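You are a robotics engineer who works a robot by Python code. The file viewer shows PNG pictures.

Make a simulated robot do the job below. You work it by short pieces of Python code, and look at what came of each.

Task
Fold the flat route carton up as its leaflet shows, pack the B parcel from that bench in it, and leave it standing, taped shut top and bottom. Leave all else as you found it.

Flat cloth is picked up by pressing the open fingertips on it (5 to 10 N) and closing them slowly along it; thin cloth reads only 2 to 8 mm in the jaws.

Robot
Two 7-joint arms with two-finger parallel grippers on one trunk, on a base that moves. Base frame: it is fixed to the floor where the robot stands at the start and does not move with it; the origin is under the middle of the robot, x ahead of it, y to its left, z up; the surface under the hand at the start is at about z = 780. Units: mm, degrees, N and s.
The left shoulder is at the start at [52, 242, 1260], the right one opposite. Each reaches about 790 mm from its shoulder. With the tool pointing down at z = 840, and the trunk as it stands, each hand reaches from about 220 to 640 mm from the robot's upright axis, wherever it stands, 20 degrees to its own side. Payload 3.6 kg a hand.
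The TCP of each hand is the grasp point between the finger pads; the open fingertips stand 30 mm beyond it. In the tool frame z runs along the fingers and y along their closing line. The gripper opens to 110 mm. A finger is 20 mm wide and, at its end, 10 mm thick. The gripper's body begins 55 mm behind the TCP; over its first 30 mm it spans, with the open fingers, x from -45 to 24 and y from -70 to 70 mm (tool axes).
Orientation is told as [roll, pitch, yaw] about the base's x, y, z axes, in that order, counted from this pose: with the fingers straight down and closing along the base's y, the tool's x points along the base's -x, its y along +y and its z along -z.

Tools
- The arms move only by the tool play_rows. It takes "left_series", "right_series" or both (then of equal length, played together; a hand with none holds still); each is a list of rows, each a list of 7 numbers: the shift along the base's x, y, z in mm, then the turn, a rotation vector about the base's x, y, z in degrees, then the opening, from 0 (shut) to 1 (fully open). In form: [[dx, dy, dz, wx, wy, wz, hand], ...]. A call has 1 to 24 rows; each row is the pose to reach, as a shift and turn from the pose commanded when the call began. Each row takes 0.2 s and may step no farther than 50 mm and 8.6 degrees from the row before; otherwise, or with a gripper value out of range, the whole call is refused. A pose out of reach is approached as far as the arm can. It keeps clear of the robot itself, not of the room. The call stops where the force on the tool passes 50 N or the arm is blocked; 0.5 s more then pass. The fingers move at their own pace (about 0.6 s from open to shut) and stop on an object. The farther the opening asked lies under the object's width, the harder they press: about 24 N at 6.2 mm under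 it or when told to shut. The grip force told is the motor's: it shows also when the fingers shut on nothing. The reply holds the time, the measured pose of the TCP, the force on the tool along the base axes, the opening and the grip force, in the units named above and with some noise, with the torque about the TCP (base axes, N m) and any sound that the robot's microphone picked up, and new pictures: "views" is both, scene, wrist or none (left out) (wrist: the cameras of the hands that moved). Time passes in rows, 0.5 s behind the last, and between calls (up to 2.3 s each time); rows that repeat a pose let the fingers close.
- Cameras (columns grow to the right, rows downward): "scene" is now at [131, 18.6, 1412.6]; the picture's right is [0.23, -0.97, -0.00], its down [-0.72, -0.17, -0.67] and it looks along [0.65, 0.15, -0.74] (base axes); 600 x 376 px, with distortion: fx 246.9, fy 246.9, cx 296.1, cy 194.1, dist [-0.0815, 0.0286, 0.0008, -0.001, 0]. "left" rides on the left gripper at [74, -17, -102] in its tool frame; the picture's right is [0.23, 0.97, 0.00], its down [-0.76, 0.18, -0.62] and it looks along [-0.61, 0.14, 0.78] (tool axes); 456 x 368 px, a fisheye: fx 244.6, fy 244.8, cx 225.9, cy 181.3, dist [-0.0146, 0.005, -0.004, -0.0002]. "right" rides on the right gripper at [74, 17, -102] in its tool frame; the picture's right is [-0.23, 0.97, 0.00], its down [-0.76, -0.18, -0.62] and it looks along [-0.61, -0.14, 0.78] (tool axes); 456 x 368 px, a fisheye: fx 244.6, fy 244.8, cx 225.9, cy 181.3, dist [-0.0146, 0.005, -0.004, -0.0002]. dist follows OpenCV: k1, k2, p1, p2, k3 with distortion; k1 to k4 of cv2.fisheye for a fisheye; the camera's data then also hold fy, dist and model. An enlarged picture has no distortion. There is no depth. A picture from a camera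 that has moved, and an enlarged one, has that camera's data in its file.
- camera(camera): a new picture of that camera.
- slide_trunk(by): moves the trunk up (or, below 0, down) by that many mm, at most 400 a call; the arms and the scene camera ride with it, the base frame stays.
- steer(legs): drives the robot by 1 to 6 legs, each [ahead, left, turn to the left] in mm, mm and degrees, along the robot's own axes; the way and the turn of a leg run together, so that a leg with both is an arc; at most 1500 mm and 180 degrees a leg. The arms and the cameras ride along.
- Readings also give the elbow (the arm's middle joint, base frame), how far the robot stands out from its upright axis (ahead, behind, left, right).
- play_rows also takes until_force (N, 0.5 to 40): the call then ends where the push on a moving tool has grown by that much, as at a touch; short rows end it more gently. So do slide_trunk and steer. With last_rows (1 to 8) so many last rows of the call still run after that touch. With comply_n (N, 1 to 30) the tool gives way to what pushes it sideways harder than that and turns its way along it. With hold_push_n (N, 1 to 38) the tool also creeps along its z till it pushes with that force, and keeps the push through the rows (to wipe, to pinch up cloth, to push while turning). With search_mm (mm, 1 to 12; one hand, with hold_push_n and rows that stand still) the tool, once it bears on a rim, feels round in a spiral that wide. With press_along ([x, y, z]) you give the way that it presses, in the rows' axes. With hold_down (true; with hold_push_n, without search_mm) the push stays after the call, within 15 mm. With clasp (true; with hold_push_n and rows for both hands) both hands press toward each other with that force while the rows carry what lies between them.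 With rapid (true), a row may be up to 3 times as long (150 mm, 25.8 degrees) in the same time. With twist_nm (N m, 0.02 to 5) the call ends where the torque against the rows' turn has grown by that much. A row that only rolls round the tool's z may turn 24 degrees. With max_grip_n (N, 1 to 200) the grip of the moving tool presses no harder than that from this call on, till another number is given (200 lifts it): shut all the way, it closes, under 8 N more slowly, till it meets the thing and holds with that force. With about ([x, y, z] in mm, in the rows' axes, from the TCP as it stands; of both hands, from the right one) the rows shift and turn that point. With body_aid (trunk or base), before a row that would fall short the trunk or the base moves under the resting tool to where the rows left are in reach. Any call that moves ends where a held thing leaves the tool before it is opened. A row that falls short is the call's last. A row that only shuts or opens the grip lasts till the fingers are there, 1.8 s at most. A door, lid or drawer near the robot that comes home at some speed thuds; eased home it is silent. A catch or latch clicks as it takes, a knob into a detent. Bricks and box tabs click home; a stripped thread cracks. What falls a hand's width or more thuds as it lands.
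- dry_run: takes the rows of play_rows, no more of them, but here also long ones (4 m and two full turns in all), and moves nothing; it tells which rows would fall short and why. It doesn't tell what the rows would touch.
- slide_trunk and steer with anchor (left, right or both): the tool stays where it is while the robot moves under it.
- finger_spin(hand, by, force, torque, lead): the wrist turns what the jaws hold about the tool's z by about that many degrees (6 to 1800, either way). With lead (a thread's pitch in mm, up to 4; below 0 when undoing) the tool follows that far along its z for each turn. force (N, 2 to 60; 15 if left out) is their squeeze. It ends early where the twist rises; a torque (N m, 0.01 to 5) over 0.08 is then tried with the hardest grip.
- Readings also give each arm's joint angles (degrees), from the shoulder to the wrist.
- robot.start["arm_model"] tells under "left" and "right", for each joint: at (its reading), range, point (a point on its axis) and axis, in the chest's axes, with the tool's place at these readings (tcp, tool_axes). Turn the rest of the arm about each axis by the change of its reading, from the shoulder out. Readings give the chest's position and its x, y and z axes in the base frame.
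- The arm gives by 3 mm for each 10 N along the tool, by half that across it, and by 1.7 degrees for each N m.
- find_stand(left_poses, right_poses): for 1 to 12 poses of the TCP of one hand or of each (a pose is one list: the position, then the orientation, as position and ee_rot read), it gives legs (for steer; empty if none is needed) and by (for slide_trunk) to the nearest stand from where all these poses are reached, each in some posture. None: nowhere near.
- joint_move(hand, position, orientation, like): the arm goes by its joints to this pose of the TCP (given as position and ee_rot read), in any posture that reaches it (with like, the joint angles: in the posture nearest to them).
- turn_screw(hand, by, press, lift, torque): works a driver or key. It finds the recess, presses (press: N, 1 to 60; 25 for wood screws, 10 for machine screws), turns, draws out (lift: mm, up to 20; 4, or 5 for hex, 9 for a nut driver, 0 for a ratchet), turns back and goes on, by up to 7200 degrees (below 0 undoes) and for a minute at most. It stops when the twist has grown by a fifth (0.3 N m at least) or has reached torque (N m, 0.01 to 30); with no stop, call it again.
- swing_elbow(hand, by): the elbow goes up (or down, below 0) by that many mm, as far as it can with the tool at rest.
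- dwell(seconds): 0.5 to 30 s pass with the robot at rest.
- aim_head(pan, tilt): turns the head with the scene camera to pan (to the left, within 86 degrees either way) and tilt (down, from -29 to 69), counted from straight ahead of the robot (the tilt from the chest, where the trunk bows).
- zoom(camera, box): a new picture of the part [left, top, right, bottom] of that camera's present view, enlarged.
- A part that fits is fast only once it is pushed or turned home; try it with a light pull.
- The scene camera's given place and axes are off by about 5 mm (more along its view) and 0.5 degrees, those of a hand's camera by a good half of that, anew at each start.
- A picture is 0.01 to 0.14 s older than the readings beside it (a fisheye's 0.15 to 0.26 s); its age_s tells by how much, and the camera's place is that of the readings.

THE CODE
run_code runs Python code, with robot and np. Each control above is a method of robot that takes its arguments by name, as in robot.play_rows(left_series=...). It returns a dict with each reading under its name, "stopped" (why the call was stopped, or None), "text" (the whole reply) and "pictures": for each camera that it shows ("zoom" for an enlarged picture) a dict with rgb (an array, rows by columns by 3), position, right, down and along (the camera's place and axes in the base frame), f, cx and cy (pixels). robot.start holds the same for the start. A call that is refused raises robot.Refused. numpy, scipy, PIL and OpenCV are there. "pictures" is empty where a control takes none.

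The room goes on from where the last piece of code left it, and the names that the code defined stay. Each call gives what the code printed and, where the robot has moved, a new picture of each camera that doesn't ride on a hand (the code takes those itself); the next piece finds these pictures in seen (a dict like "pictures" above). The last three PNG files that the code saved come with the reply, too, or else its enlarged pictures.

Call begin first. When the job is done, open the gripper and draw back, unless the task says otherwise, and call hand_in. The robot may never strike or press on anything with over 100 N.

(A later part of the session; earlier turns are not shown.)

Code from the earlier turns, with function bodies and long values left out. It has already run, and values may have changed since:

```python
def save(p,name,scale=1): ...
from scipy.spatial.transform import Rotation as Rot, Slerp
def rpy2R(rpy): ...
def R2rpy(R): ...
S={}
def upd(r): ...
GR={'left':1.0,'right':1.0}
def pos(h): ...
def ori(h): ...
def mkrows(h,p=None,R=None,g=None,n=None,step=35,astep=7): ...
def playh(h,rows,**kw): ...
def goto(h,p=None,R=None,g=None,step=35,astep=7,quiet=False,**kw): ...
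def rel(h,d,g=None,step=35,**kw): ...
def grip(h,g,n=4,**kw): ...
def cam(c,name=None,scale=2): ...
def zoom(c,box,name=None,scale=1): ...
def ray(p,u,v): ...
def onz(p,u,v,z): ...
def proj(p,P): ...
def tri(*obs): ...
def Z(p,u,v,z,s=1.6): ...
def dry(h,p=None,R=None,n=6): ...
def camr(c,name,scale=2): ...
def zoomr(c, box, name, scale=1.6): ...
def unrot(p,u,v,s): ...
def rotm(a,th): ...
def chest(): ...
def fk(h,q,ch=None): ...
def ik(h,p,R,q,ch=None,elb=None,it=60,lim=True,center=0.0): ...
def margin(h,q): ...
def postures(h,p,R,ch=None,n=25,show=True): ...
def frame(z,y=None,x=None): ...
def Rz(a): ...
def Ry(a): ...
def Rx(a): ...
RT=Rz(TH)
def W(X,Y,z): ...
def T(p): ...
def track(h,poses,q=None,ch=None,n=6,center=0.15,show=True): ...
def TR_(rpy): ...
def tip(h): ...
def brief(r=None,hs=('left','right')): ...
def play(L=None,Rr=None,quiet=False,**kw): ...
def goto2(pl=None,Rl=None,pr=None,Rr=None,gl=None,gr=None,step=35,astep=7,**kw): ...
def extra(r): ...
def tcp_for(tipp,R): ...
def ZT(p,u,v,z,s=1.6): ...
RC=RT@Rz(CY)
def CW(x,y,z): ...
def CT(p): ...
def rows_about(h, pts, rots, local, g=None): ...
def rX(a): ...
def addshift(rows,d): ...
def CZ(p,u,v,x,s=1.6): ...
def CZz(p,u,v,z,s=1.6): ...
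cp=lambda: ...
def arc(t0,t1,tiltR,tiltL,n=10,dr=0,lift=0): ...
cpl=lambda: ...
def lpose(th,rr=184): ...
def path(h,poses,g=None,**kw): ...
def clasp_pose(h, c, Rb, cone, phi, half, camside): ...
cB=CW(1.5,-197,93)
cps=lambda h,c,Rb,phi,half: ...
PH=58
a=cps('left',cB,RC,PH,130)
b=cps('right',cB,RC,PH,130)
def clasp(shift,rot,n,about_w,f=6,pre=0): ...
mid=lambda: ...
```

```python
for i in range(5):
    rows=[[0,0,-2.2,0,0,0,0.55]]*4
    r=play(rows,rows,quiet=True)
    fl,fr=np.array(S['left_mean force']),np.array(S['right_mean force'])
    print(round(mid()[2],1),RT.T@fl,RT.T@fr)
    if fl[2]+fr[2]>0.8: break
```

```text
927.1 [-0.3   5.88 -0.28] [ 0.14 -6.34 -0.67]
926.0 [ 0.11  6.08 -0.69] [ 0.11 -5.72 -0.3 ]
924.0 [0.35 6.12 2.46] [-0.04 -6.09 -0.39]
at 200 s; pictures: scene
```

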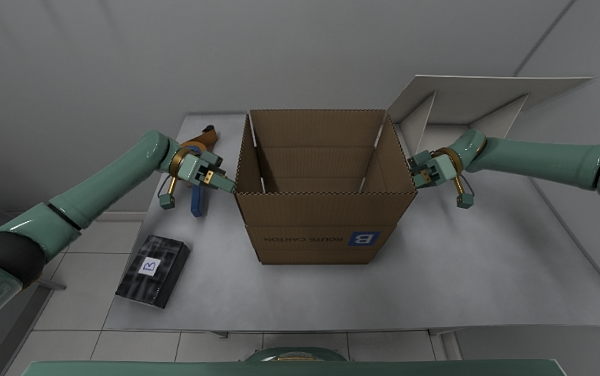

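```python
eYT=RT[:,1]
r=play([[0,0,0.5,0,0,0,0.55]]*3,[[0,0,-2,0,0,0,0.55]]*3)
r=play([[*(eYT*k),0,0,0,0.55] for k in (1,2,3,5,8,14,25,40)],[[*(-eYT*k),0,0,0,0.55] for k in (1,2,3,5,8,14,25,40)])
z=zoom('scene',[220,80,440,280],'z1.png',1.6)
```

```text
left pT [440.9 115.3 930.9] rpyT [-75.1 -29.  -29.1] FT [-0.6  6.6  0.4] Tq [ 0.09 -0.02  0.04] w 59.6 gf 0.0
right pT [ 440.5 -204.7  929.4] rpyT [ 75.1 -28.6  29.2] FT [-0.  -5.9  1.7] Tq [ 0.04  0.09 -0.02] w 60.3 gf 0.0
left pT [441.  153.4 931. ] rpyT [-75.4 -29.1 -29. ] FT [ 0.5  0.4 -0.1] Tq [ 0.02 -0.03  0.01] w 59.8 gf 0.0
right pT [ 438.1 -242.3  927.8] rpyT [ 75.3 -28.6  29.2] FT [-0.7  0.1  0.9] Tq [-0.   -0.01  0.01] w 60.2 gf 0.0
at 204 s; pictures: scene, z1.png
```

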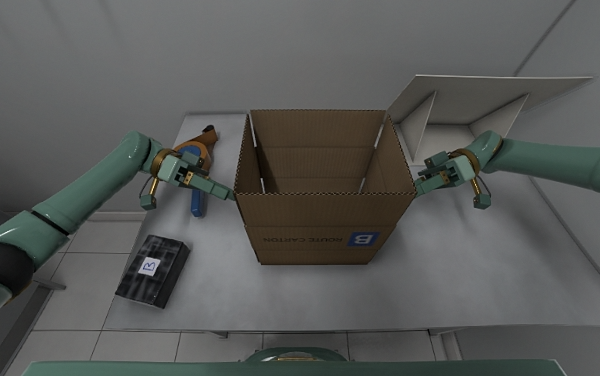

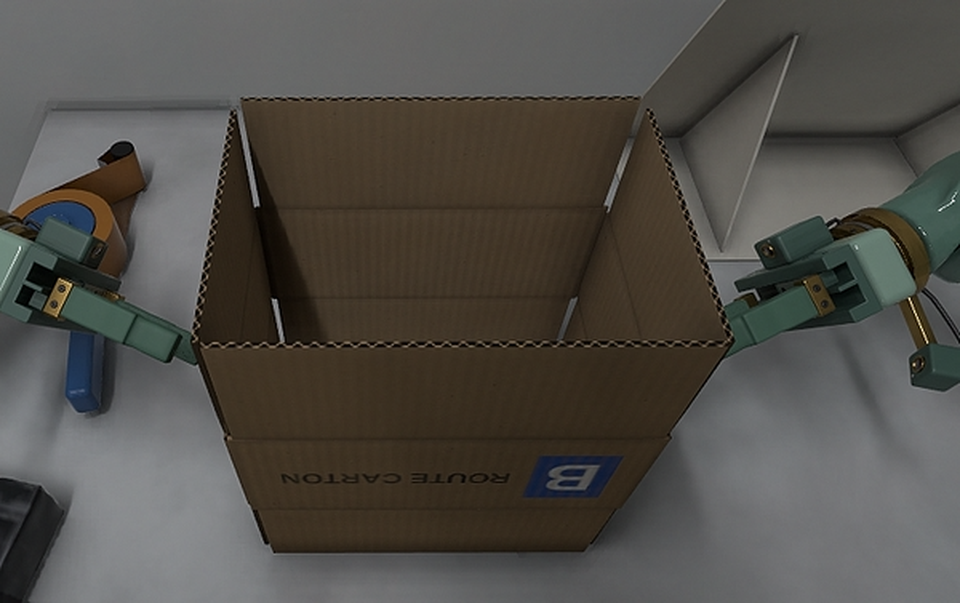

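```python
def XT(p,u,v,X,s=1.6):
    o,d=ray(p,(u+.5)/s-.5,(v+.5)/s-.5); o=T(o); d=RT.T@d; return np.round(o+d*(X-o[0])/d[0],1)
a_=ZT(z,272,552,780); print(a_,ZT(z,585,551,780))
for q in [(201,346),(726,346),(225,438),(670,436),(254,509),(616,508)]: print(XT(z,*q,a_[0]))
for q in [(201,343),(726,343),(242,98),(641,98)]: print(ZT(z,*q,1063))
for q in [(195,338),(234,111),(731,339),(648,111)]: print(ZT(z,*q,1060))
```

```text
[334.9  79.  780. ] [ 335.4 -168.1  780. ]
[ 334.9   78.2 1064.7]
[ 334.9 -165.  1064.3]
[334.9  82.8 973.3]
[ 334.9 -169.2  975.1]
[334.9  80.9 868.4]
[ 334.9 -167.8  869.5]
[ 337.8   78.9 1063. ]
[ 337.5 -166.2 1063. ]
[ 521.5   79.1 1063. ]
[ 521.2 -165.8 1063. ]
[ 342.8   83.  1060. ]
[ 512.9   83.5 1060. ]
[ 341.9 -171.1 1060. ]
[ 512.6 -169.1 1060. ]
at 204 s; pictures: none, as the robot has not moved
```

```python
BX,BY=429.,-43.
RfL=TR_([0,-20,-90]); RfR=TR_([0,-20,90])
def sflap(h,al,r=68,zh=971,tilt=20,gap=0,c=None):
    s=1 if h=='left' else -1; a=np.radians(al); X,Y=(BX,BY) if c is None else c
    n=1.8+10*abs(np.cos(np.radians(al+tilt)))+gap
    inw=r*np.sin(a)-n*np.cos(a); up=r*np.cos(a)+n*np.sin(a)
    R=RfL if h=='left' else RfR
    return W(X,Y+s*(125.3-inw),zh+up)-R[:,2]*30,R
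for h in('left','right'):
    q=track(h,[sflap(h,0,gap=40),sflap(h,60),sflap(h,120)])
r=goto2(pos('left')+RT@[0,20,90],None,pos('right')+RT@[0,-20,90],None,quiet=True)
r=goto2(*sflap('left',0,gap=25),*sflap('right',0,gap=25))
print(S['left_joint angles'],S['right_joint angles'],T(S['left_elbow']),T(S['right_elbow']))
```

```text
[  84.   47.  -63.  116.  132. -110.   14.] mg 28 err 0.0 elbT [ 296.  448. 1152.] wrT [ 429.  209. 1246.]
[ 91.  31. -78. 111. 120. -96.  19.] mg 33 err 0.0 elbT [ 348.  374. 1165.] wrT [ 429.  100. 1215.]
[ 84.  30. -81. 110. 110. -91.  15.] mg 34 err 0.0 elbT [ 344.  370. 1127.] wrT [ 429.   94. 1152.]
[107.  62. -91. 116. -99.  94. 114.] mg 28 err 0.0 elbT [ 235. -508. 1219.] wrT [ 429. -295. 1246.]
[  98.   46.  -86.  116. -107.   89.  134.] mg 28 err 0.0 elbT [ 305. -447. 1196.] wrT [ 429. -186. 1215.]
[  88.   44.  -86.  115. -115.   85.  135.] mg 29 err 0.0 elbT [ 306. -442. 1154.] wrT [ 429. -180. 1152.]
left pT [ 431.8  127.9 1067.9] rpyT [ -0.2 -20.1 -90.2] FT [-0.  -0.3  0.4] Tq [0.02 0.02 0.01] w 59.8 gf 0.0
right pT [ 430.5 -216.1 1069.1] rpyT [ -0.1 -20.   90. ] FT [-0.2  0.2  0.2] Tq [-0.   -0.01 -0.03] w 60.2 gf 0.0
[69.0, 34.6, -42.5, 115.0, 138.1, -136.7, 31.7] [126.7, 58.1, -114.9, 115.8, -87.0, 80.2, 117.6] [ 311.31  401.08 1082.7 ] [ 234.04 -494.17 1274.  ]
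at 208 s; pictures: scene
```

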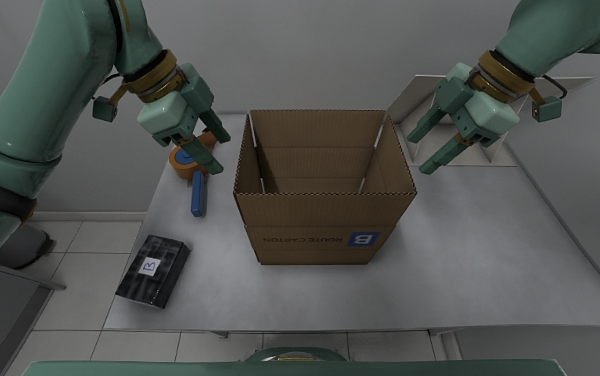

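```python
def prow(h,poses,g=None):
    p0=pos(h);Ra=ori(h); rows=[]
    for p,R in poses:
        w=np.zeros(3) if R is None else Rot.from_matrix(R@Ra.T).as_rotvec(degrees=True)
        rows.append([*(np.array(p)-p0),*w,GR[h] if g is None else g])
    return rows
def path2(pl_,pr_,**kw): return play(prow('left',pl_),prow('right',pr_),**kw)
seq=[(0,12),(0,3)]+[(a,0) for a in np.linspace(3,60,16)]
r=path2([sflap('left',a,gap=g) for a,g in seq],[sflap('right',a,gap=g) for a,g in seq])
z=zoom('scene',[200,60,460,280],'z1.png',1.6)
```

```text
left pT [ 427.8   35.5 1037.8] rpyT [ -0.2 -20.1 -89.9] FT [-0.2  1.6  2.9] Tq [-0.03  0.05  0.06] w 59.8 gf 0.1
right pT [ 427.3 -121.6 1036.1] rpyT [  0. -20.  90.] FT [ 1.1 -1.9  2.5] Tq [0.01 0.02 0.05] w 60.2 gf 0.0
at 212 s; pictures: scene, z1.png
```

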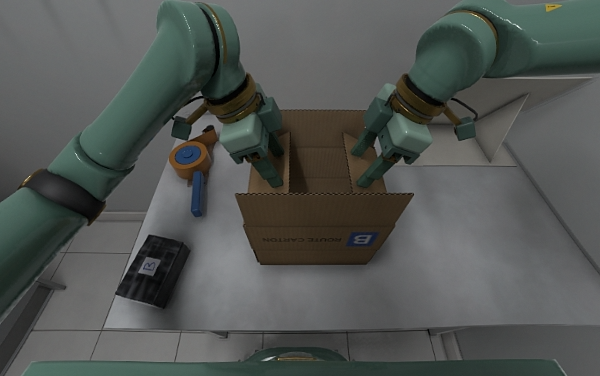

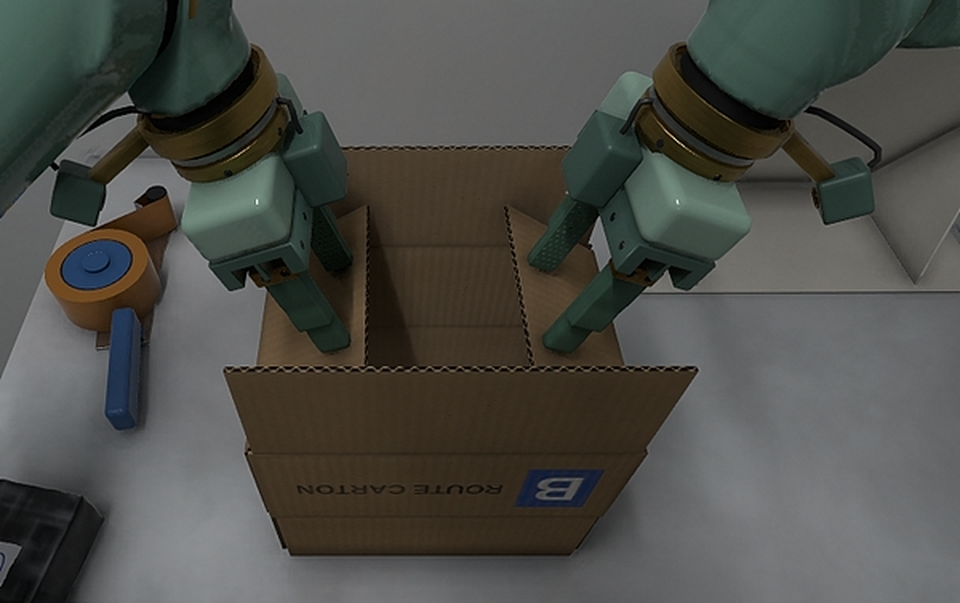

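```python
seq=[(a,0) for a in np.linspace(64,122,16)]+[(122,0)]*3
r=path2([sflap('left',a,gap=g) for a,g in seq],[sflap('right',a,gap=g) for a,g in seq])
z=zoom('scene',[200,60,460,280],'z1.png',1.6)
seq=[(a,0) for a in np.linspace(117,50,12)]
r=path2([sflap('left',a,gap=g) for a,g in seq],[sflap('right',a,gap=g) for a,g in seq])
r=goto2(pos('left')+RT@[0,50,60],None,pos('right')+RT@[0,-50,60],None,quiet=True)
z=zoom('scene',[200,60,460,280],'z2.png',1.6)
pl=camr('left','l.png')
```

```text
left pT [428.5  29.5 970.9] rpyT [  0.1 -20.1 -89.7] FT [ 0.4 -2.2  2.9] Tq [-0.05 -0.01 -0.03] w 60.1 gf 0.0
right pT [ 429.3 -114.6  973.1] rpyT [ -0.2 -20.1  90. ] FT [0.3 2.  3. ] Tq [ 0.03  0.03 -0.02] w 60.2 gf 0.1
left pT [ 429.9   43.7 1046.5] rpyT [  0.1 -19.8 -90.3] FT [-0.7  0.4 -0.2] Tq [-0.01  0.02 -0.02] w 60.1 gf 0.1
right pT [ 429.7 -131.3 1046.1] rpyT [  0.1 -20.   90. ] FT [-0.4  0.   0.5] Tq [0.03 0.01 0.  ] w 60.2 gf 0.0
at 220 s; pictures: scene, z1.png, z2.png, l.png
```

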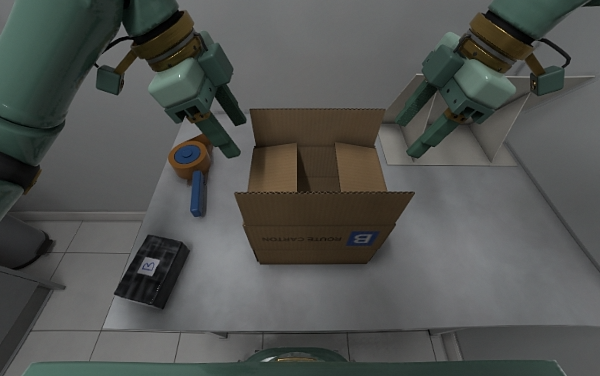

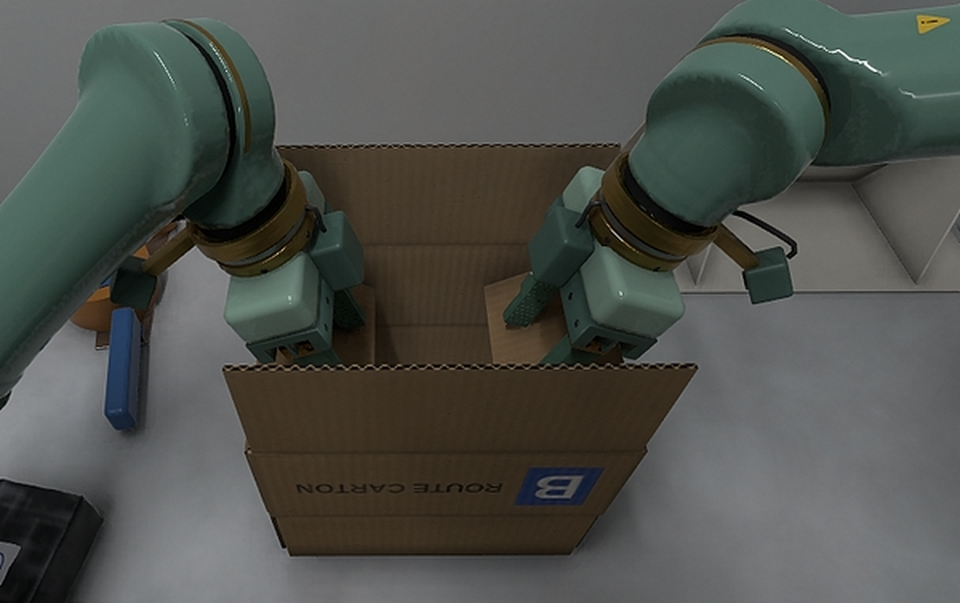

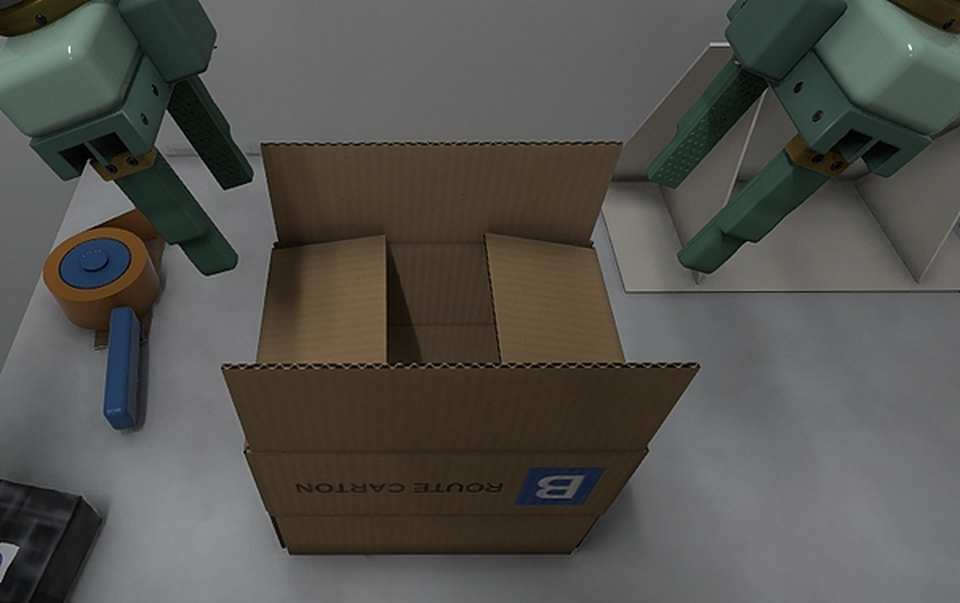

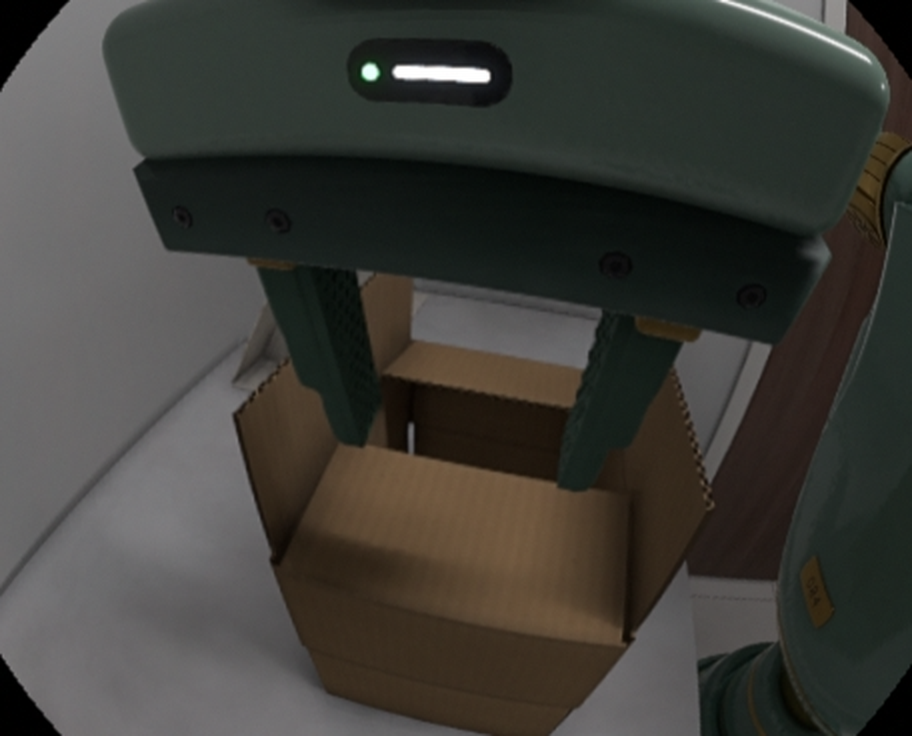

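```python
r=goto2(*sflap('left',60),*sflap('right',60),quiet=True)
seq=[(a,0) for a in np.linspace(66,133,18)]+[(133,0)]*4
r=path2([sflap('left',a,gap=g) for a,g in seq],[sflap('right',a,gap=g) for a,g in seq])
seq=[(a,0) for a in np.linspace(127,55,12)]
r=path2([sflap('left',a,gap=g) for a,g in seq],[sflap('right',a,gap=g) for a,g in seq],quiet=True)
r=goto2(pos('left')+RT@[0,50,80],None,pos('right')+RT@[0,-50,80],None,quiet=True)
z=zoom('scene',[200,60,460,280],'z2.png',1.6)
```

```text
left pT [427.5  34.8 961.5] rpyT [  0.1 -19.9 -89.9] FT [-0.2 -2.5  2.9] Tq [-0.08  0.03 -0.01] w 60.1 gf 0.1
right pT [ 425.3 -120.5  962.2] rpyT [ -0.2 -20.2  90.1] FT [-0.2  2.3  2.8] Tq [ 0.08  0.04 -0.08] w 60.2 gf 0.2
at 230 s; pictures: scene, z2.png
```

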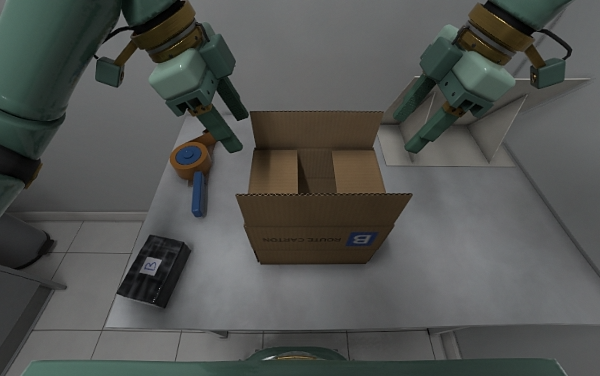

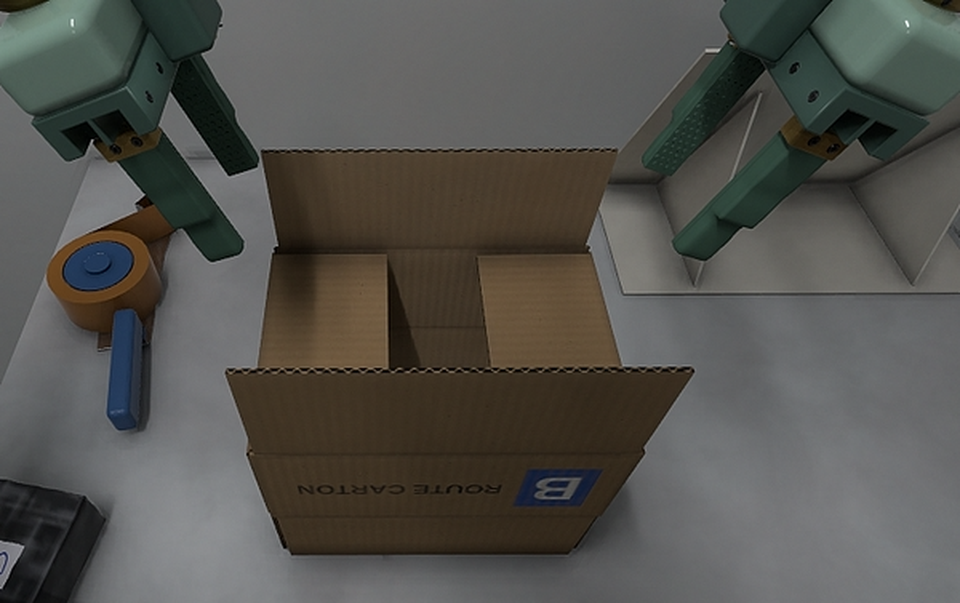

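```python
RgL=TR_([0,-42,-90]); RgR=TR_([0,-42,90])
def lflap(h,al,r=62,zh=974,gap=0,c=None,dy=-3):
    s=1 if h=='left' else -1; a=np.radians(al); X,Y=(BX,BY) if c is None else c
    n=1.8+10.5*abs(np.cos(a))+6.7*np.sin(a)+gap
    inw=r*np.sin(a)-n*np.cos(a); up=r*np.cos(a)+n*np.sin(a)
    R=RgL if h=='left' else RgR
    return W(X-s*(91.6-inw),Y+s*dy,zh+up)-R[:,2]*30,R
for h in('left','right'):
    q=track(h,[lflap(h,0,gap=20,zh=1040),lflap(h,0,gap=20),lflap(h,45),lflap(h,90)])
r=goto2(*lflap('left',0,gap=20,zh=1040,dy=40),*lflap('right',0,gap=20,zh=1040,dy=40),gl=0.0,gr=0.0,quiet=True)
r=goto2(*lflap('left',0,gap=15),*lflap('right',0,gap=15))
print(S['left_joint angles'],S['right_joint angles'],T(S['left_elbow']),T(S['right_elbow']))
seq=list(np.linspace(0,90,20))
print(robot.dry_run(left_series=[[float(x) for x in q] for q in prow('left',[lflap('left',a) for a in seq])],right_series=[[float(x) for x in q] for q in prow('right',[lflap('right',a) for a in seq])])['text'])
z=zoom('scene',[200,60,460,280],'z2.png',1.6)
```

```text
[ 86.  28. -63. 135. 112. -85.  40.] mg 9 err 0.0 elbT [ 350.  364. 1152.] wrT [ 305.  101. 1265.]
[ 80.  31. -72. 137.  98. -78.  35.] mg 7 err 0.0 elbT [ 336.  377. 1118.] wrT [ 305.  101. 1199.]
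[ 79.  31. -71. 124. 104. -76.  20.] mg 20 err 0.0 elbT [ 335.  378. 1116.] wrT [ 371.  101. 1191.]
[ 72.  31. -71. 117. 100. -74.  10.] mg 27 err 0.0 elbT [ 326.  374. 1084.] wrT [ 399.  101. 1146.]
[103.  32. -86.  81. -80.  78. 113.] mg 55 err 0.0 elbT [ 345. -384. 1225.] wrT [ 553. -187. 1265.]
[ 95.  32. -85.  82. -84.  73. 113.] mg 55 err 0.0 elbT [ 344. -387. 1184.] wrT [ 553. -187. 1199.]
[ 92.  40. -83. 102. -90.  68. 126.] mg 42 err 0.0 elbT [ 321. -424. 1174.] wrT [ 487. -187. 1191.]
[ 85.  43. -83. 108. -96.  63. 131.] mg 36 err 0.0 elbT [ 309. -435. 1144.] wrT [ 459. -187. 1146.]
left pT [ 310.   -24.7 1058.1] rpyT [ -0.1 -42.1 -89.9] FT [ 0.1 -0.6  0.2] Tq [ 0.01 -0.01 -0.03] w 0.0 gf 17.0
right pT [ 547.1  -58.4 1057.4] rpyT [ -0.1 -42.2  90.1] FT [ 0.2  0.1 -0.9] Tq [-0.   -0.05 -0.01] w 0.2 gf 18.6
[50.4, 14.6, -44.0, 136.0, 108.5, -120.5, 42.5] [104.9, 32.4, -101.0, 83.6, -67.7, 62.6, 110.5] [286.91 298.19 987.8 ] [ 343.06 -388.57 1227.  ]
every row is in reach
at 233 s; pictures: scene, z2.png
```

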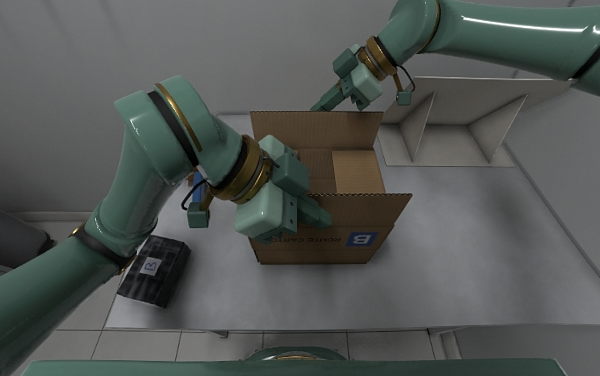

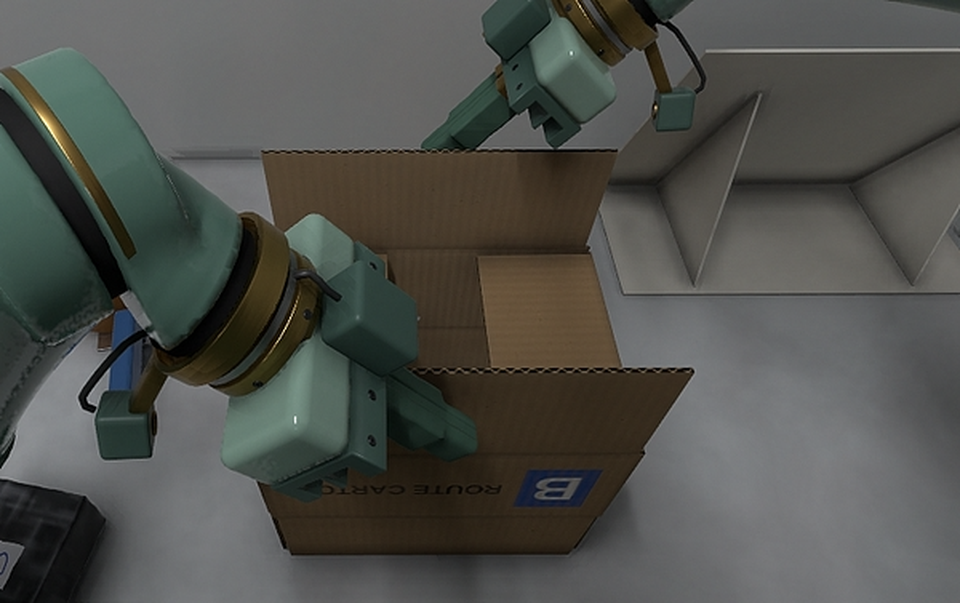

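```python
seq=[(0,8),(0,2)]+[(a,0) for a in np.linspace(2,45,16)]
r=path2([lflap('left',a,gap=g) for a,g in seq],[lflap('right',a,gap=g) for a,g in seq])
z=zoom('scene',[200,60,460,280],'z2.png',1.6)
```

```text
left pT [ 370.   -27.3 1049.9] rpyT [ -0.8 -42.1 -89.8] FT [-6.1  1.2  0.1] Tq [ 0.01  0.14 -0.11] w 0.0 gf 17.4
right pT [ 490.9  -62.1 1050.5] rpyT [ -0.5 -42.2  90. ] FT [ 6.4 -0.9  0.2] Tq [-0.03 -0.18 -0.06] w 0.2 gf 18.1
at 237 s; pictures: scene, z2.png
```

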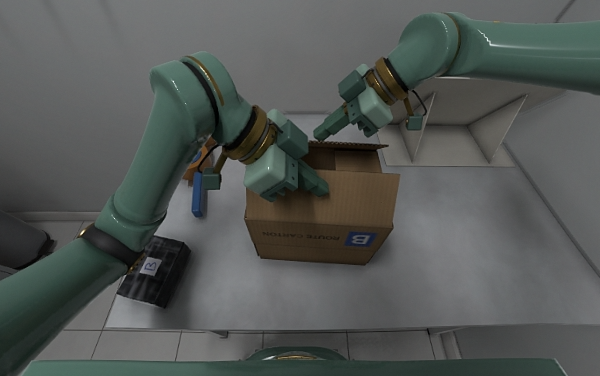

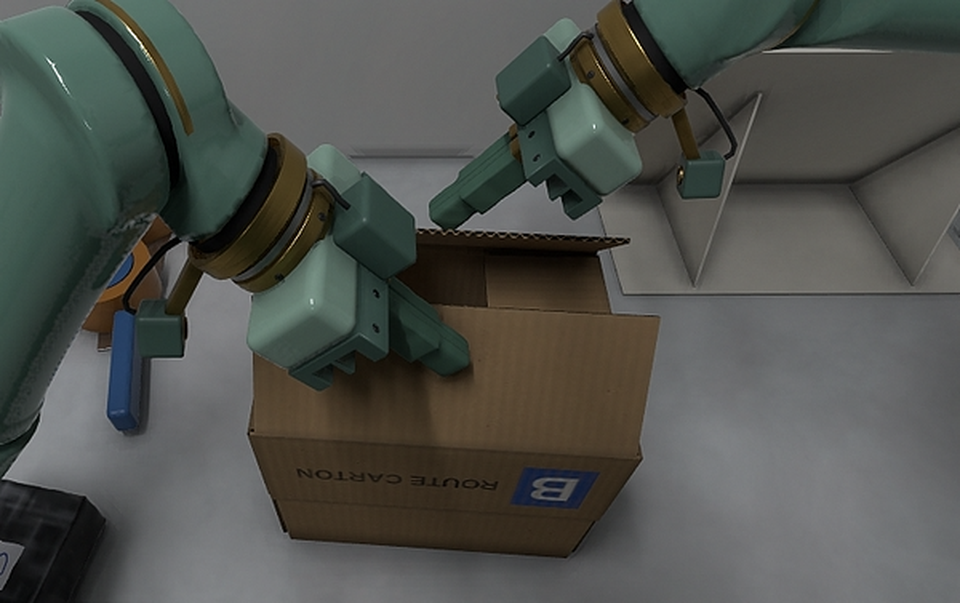

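```python
seq=[(a,0) for a in np.linspace(47,84,18)]+[(84,0)]*2
r=path2([lflap('left',a,gap=g) for a,g in seq],[lflap('right',a,gap=g) for a,g in seq],until_force=14)
z=zoom('scene',[200,60,460,280],'z2.png',1.6)
pl=camr('left','l.png')
```

```text
left pT [ 399.   -24.4 1013.1] rpyT [  0.3 -41.9 -90.1] FT [-4.4  0.7  5.2] Tq [-0.05  0.11 -0.05] w 0.0 gf 17.4
right pT [ 456.6  -59.6 1015.2] rpyT [  0.2 -41.9  89.8] FT [3.5 0.2 3.4] Tq [ 0.02 -0.03 -0.04] w 0.2 gf 18.3
at 242 s; pictures: scene, z2.png, l.png
```

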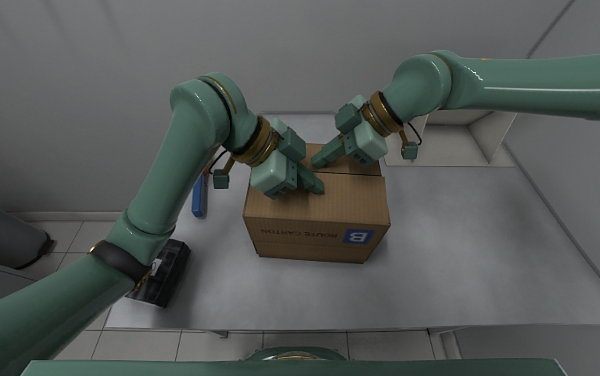

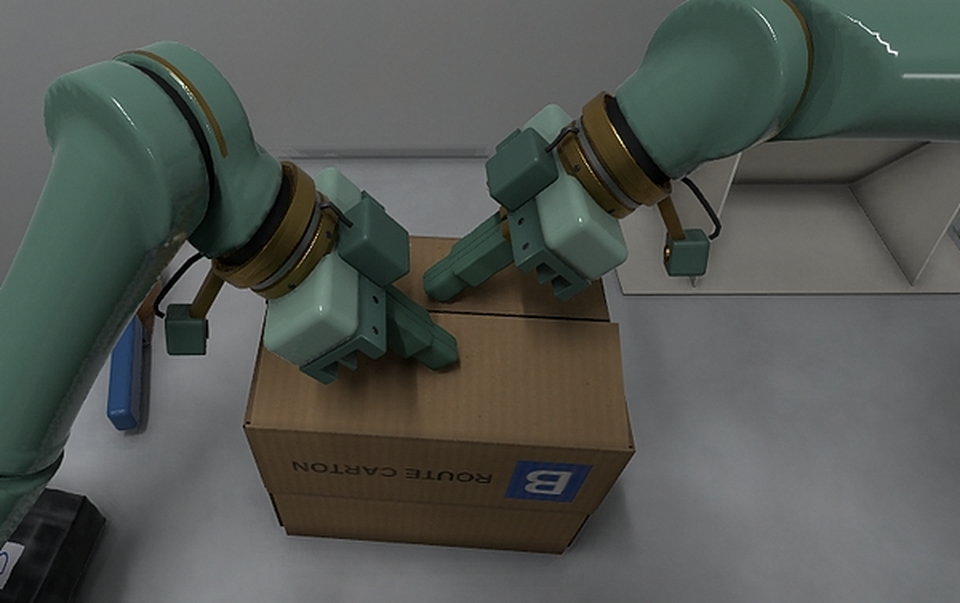

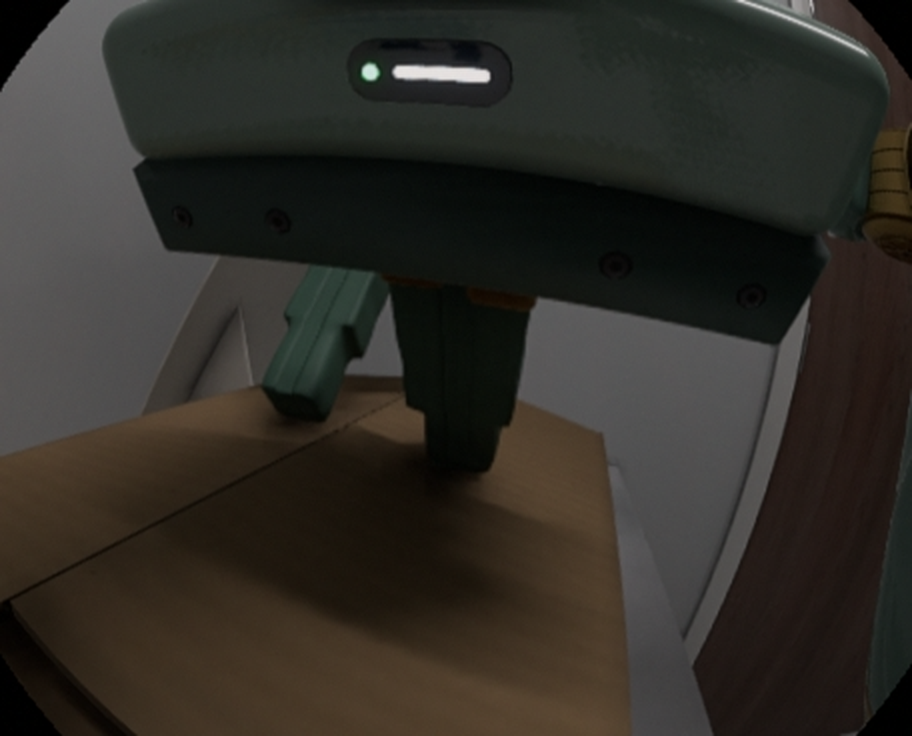

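```python
eXT=RT[:,0]
for i in range(7):
    r=play([[*(-eXT*0.4+[0,0,-3]),0,0,0,0]]*4,[[*(eXT*0.4+[0,0,-3]),0,0,0,0]]*4,quiet=True)
    fl,fr=np.array(S['left_mean force']),np.array(S['right_mean force'])
    print(np.round(T(tip('left')),1),np.round(T(tip('right')),1),RT.T@fl,RT.T@fr)
    if max(fl[2],fr[2])>11: break
z=zoom('scene',[200,60,460,280],'z2.png',1.6)
pl=camr('left','l.png')
```

```text
[398.1 -45.3 988.2] [456.6 -38.9 988.9] [-2.43 -0.97  4.88] [1.75 0.56 3.7 ]
[399.8 -44.3 986.7] [457.3 -39.1 986.2] [-0.46 -0.55  5.17] [-0.22  0.24  3.64]
[399.3 -45.7 983.3] [454.3 -38.6 983. ] [ 2.78 -0.65  5.38] [-2.23  0.2   3.34]
[399.2 -44.4 980.1] [454.3 -38.1 979.9] [ 2.15 -0.52  4.71] [-2.54 -0.52  3.5 ]
[398.5 -44.7 980. ] [455.8 -38.4 979.8] [ 4.57 -0.6  11.31] [-4.5  -0.53  9.15]
at 246 s; pictures: scene, z2.png, l.png
```

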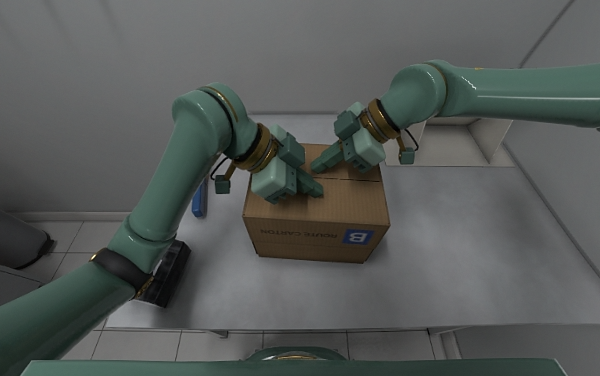

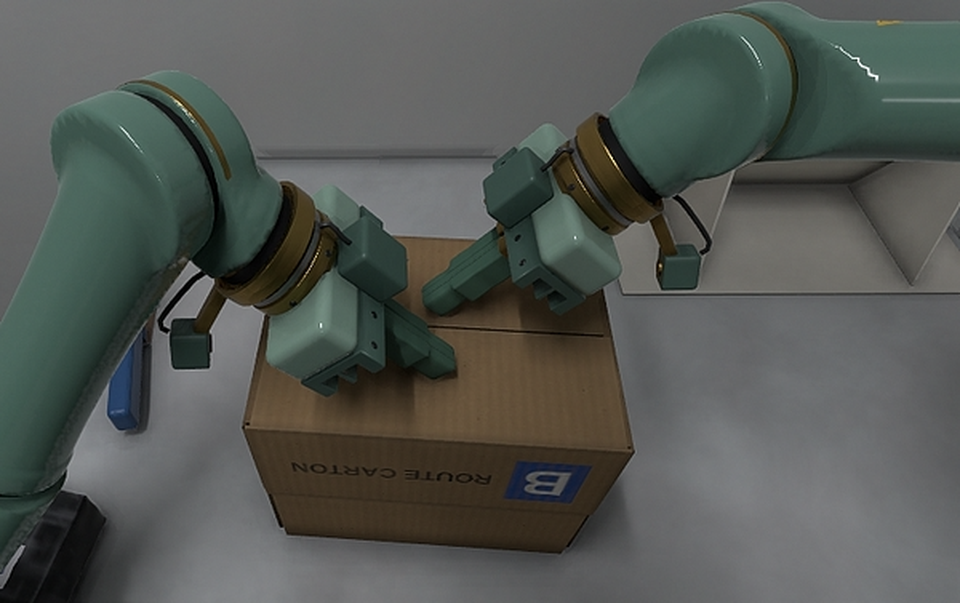

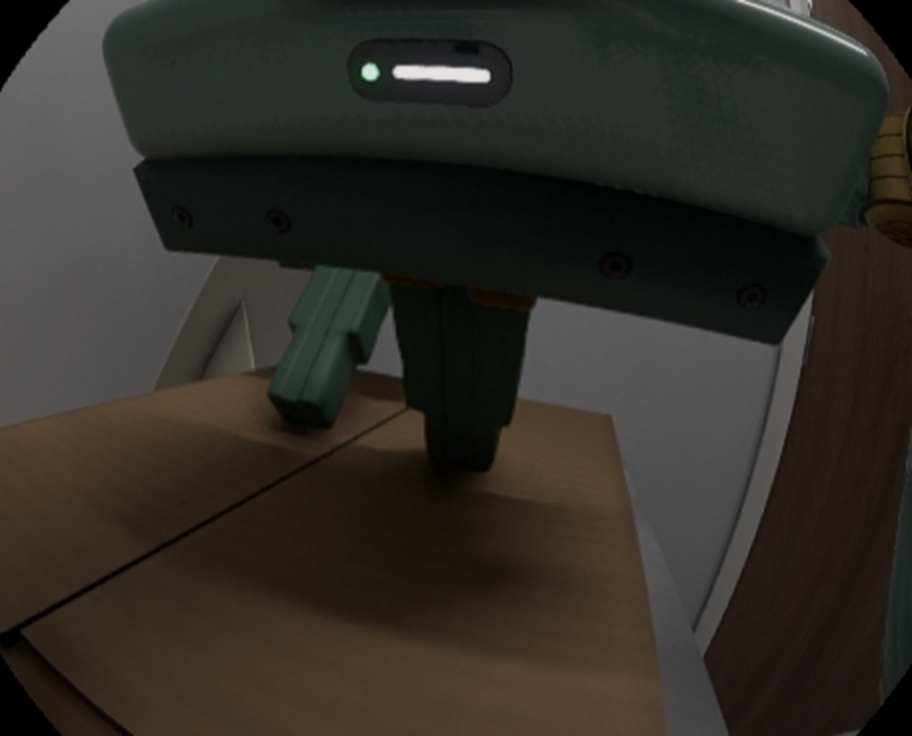

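```python
r=play([[0,0,5,0,0,0,0]]*4,[[0,0,5,0,0,0,0]]*4,quiet=True)
for i in range(3):
    r=upd(robot.dwell(seconds=2 if i==0 else 10)); print(RT.T@np.array(S['left_mean force']),RT.T@np.array(S['right_mean force']),tip('left')[2],tip('right')[2])
seq=[(a,0) for a in np.linspace(86,35,14)]
r=path2([lflap('left',a,gap=g) for a,g in seq],[lflap('right',a,gap=g) for a,g in seq],quiet=True)
r=goto2(pos('left')+RT@[0,120,50],None,pos('right')+RT@[-40,-150,50],None,quiet=True)
z=zoom('scene',[200,80,460,280],'z2.png',1.6)
pl=camr('left','l.png')
```

```text
[ 1.75 -0.47  3.17] [-1.61  0.13  2.63] 980.9378999898623 981.1030379103336
[ 1.79 -0.68  3.61] [-1.77 -0.    2.72] 980.9378999898623 981.1030379103336
[ 1.67 -0.52  3.52] [-1.68  0.05  2.71] 980.9378999898623 981.0030379103335
at 274 s; pictures: scene, z2.png, l.png
```

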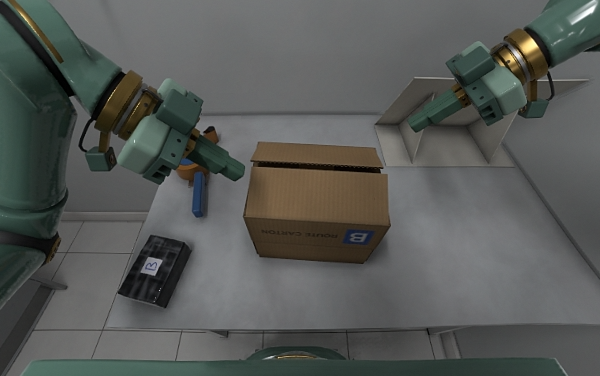

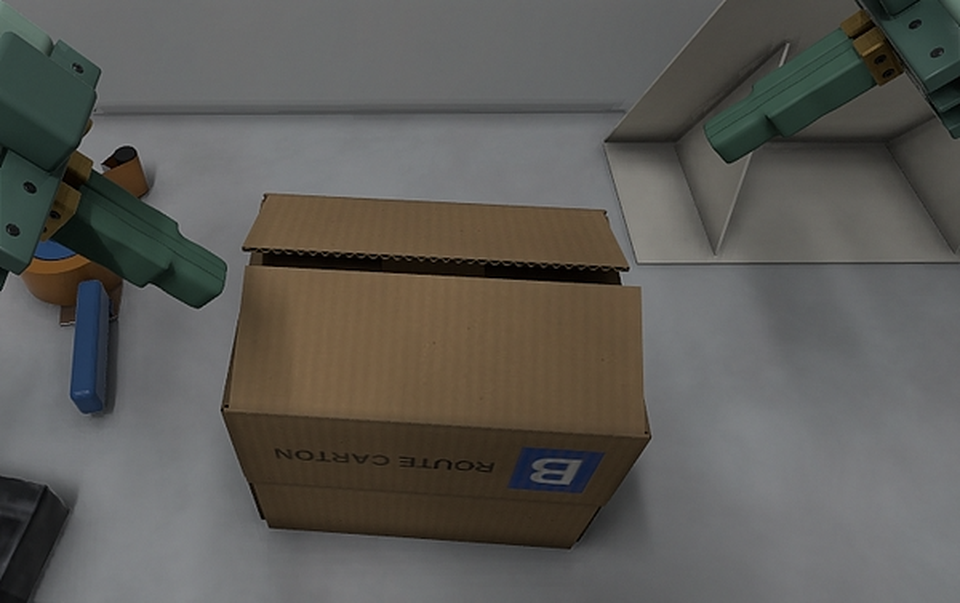

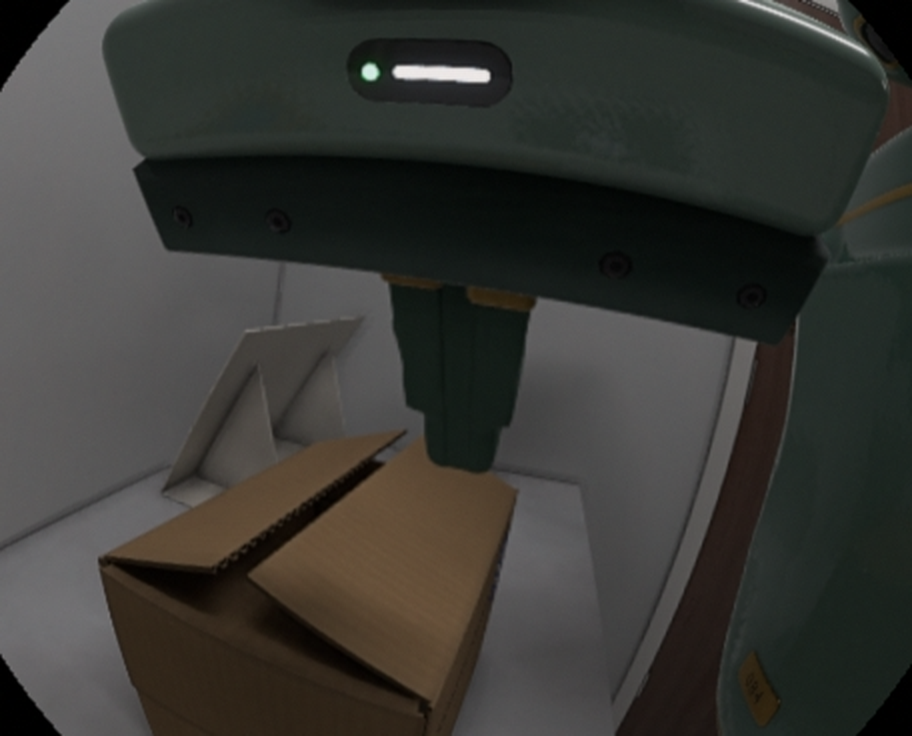

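```python
r=goto('left',W(480,260,1080),TR_([0,-10,-45]),g=1.0,quiet=True)
r=goto('left',W(590,300,960),TR_([0,0,0]))
def zat(c,P,half,name,scale=1.8):
    p=cam(c); u,v=proj(p,P)[0]
    H,Wd=p['rgb'].shape[:2]
    b=[max(0,u-half),max(0,v-half),min(Wd,u+half),min(H,v+half)]
    p=zoom(c,b)
    save(dict(rgb=p['rgb'][::-1,::-1]) if c!='scene' else p,name,scale); return p
gA1=zat('left',W(735,275,825),30,'z1.png',2)
gA2=zat('left',W(640,285,820),75,'z2.png',2)
gA3=zat('left',W(520,260,820),85,'z3.png',2)
```

```text
left pT [591.  300.1 960. ] rpyT [0.1 0.2 0.1] FT [ 0.3 -0.3  0. ] Tq [ 0.02 -0.06  0.  ] w 110.3 gf 0.1
at 278 s; pictures: scene, z1.png, z2.png, z3.png
```

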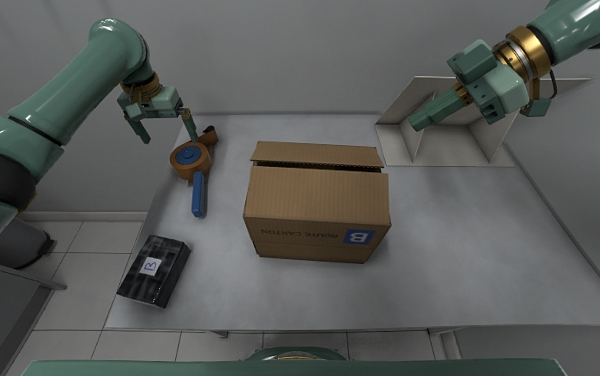

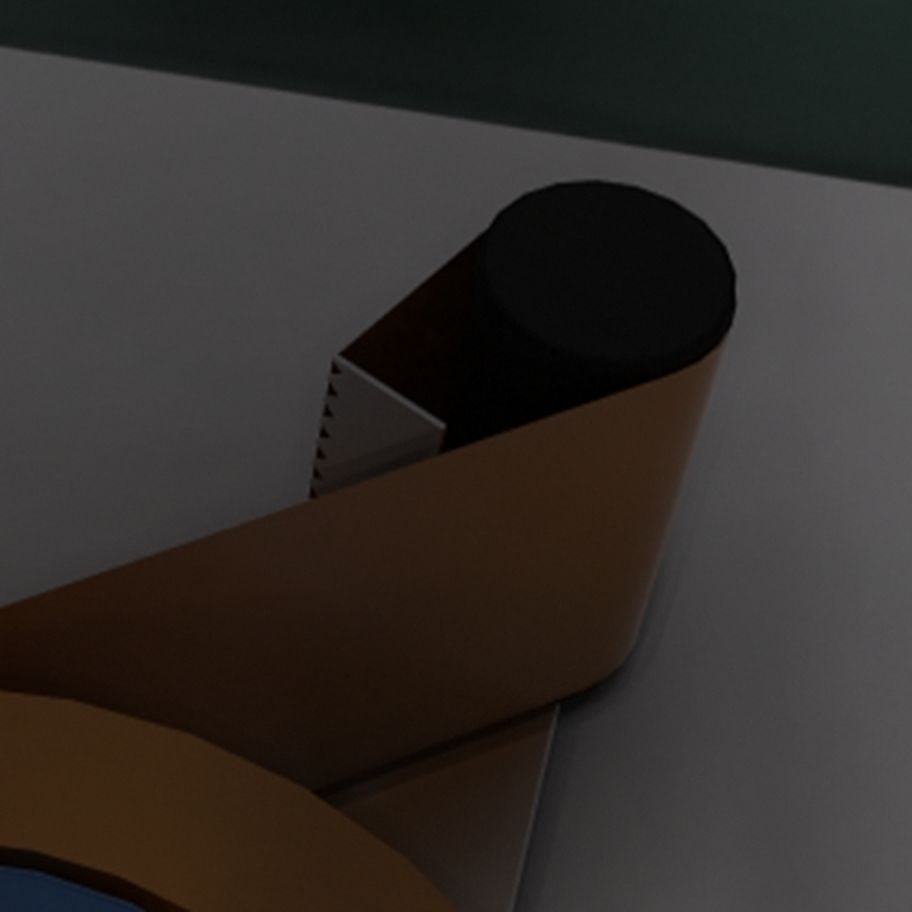

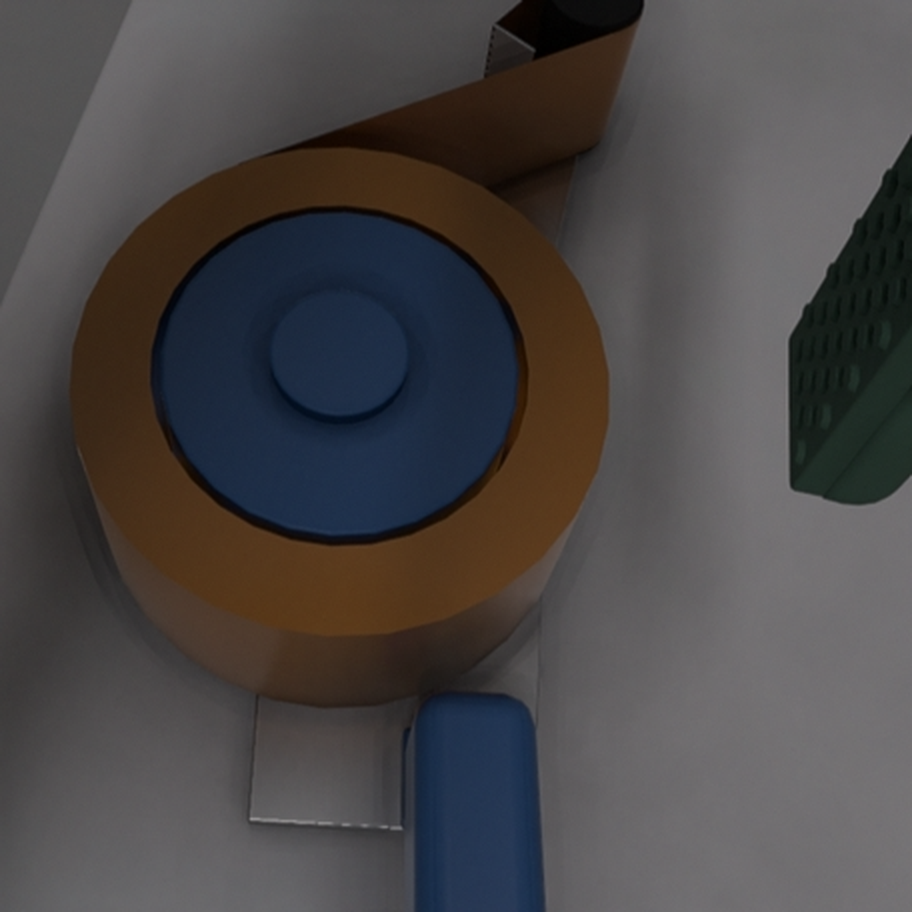

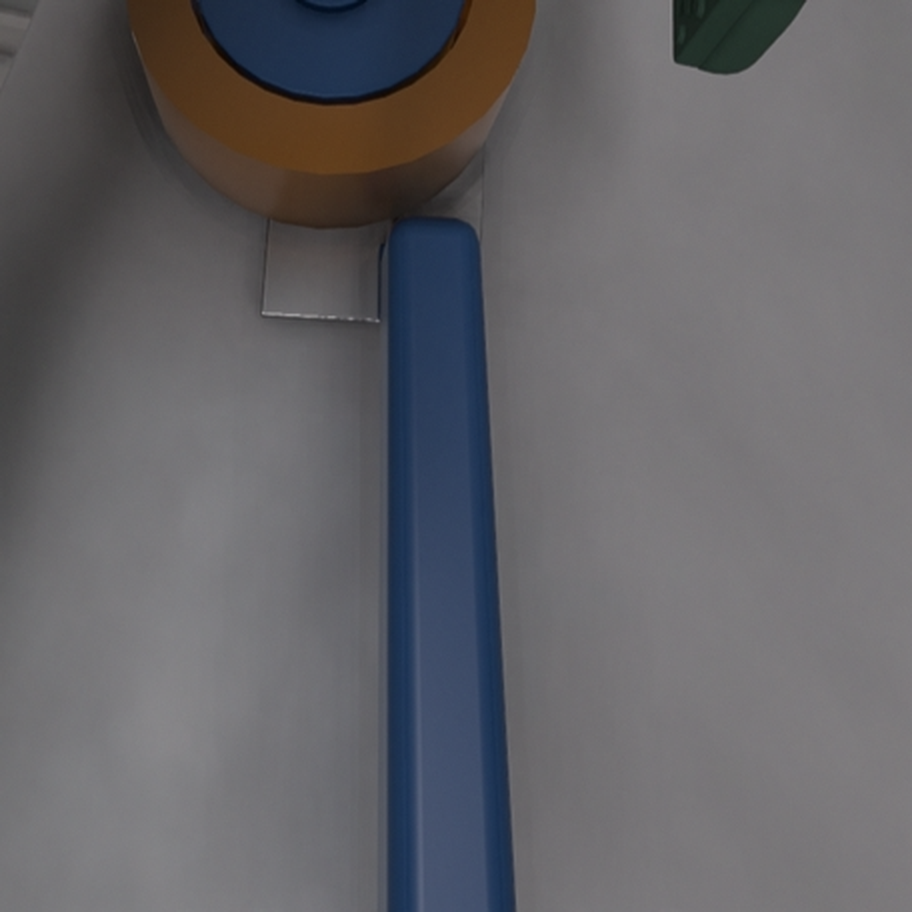

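```python
q=track('left',[(W(590,330,930),TR_([0,-15,-60]))])
r=goto('left',W(590,330,930),TR_([0,-15,-60]))
pl=camr('left','l.png')
gB1=zat('left',W(735,275,825),35,'z1.png',2)
gB3=zat('left',W(520,260,815),85,'z3.png',2)
```

```text
[  67.   43.  -52.   70.  106. -104.   -9.] mg 58 err 0.0 elbT [ 284.  437. 1091.] wrT [ 565.  373. 1113.]
left pT [589.4 329.  929.6] rpyT [ -0.2 -15.3 -60.2] FT [0.1 0.1 0.6] Tq [-0.03 -0.01  0.  ] w 110.3 gf 0.0
at 281 s; pictures: scene, l.png, z1.png, z3.png
```

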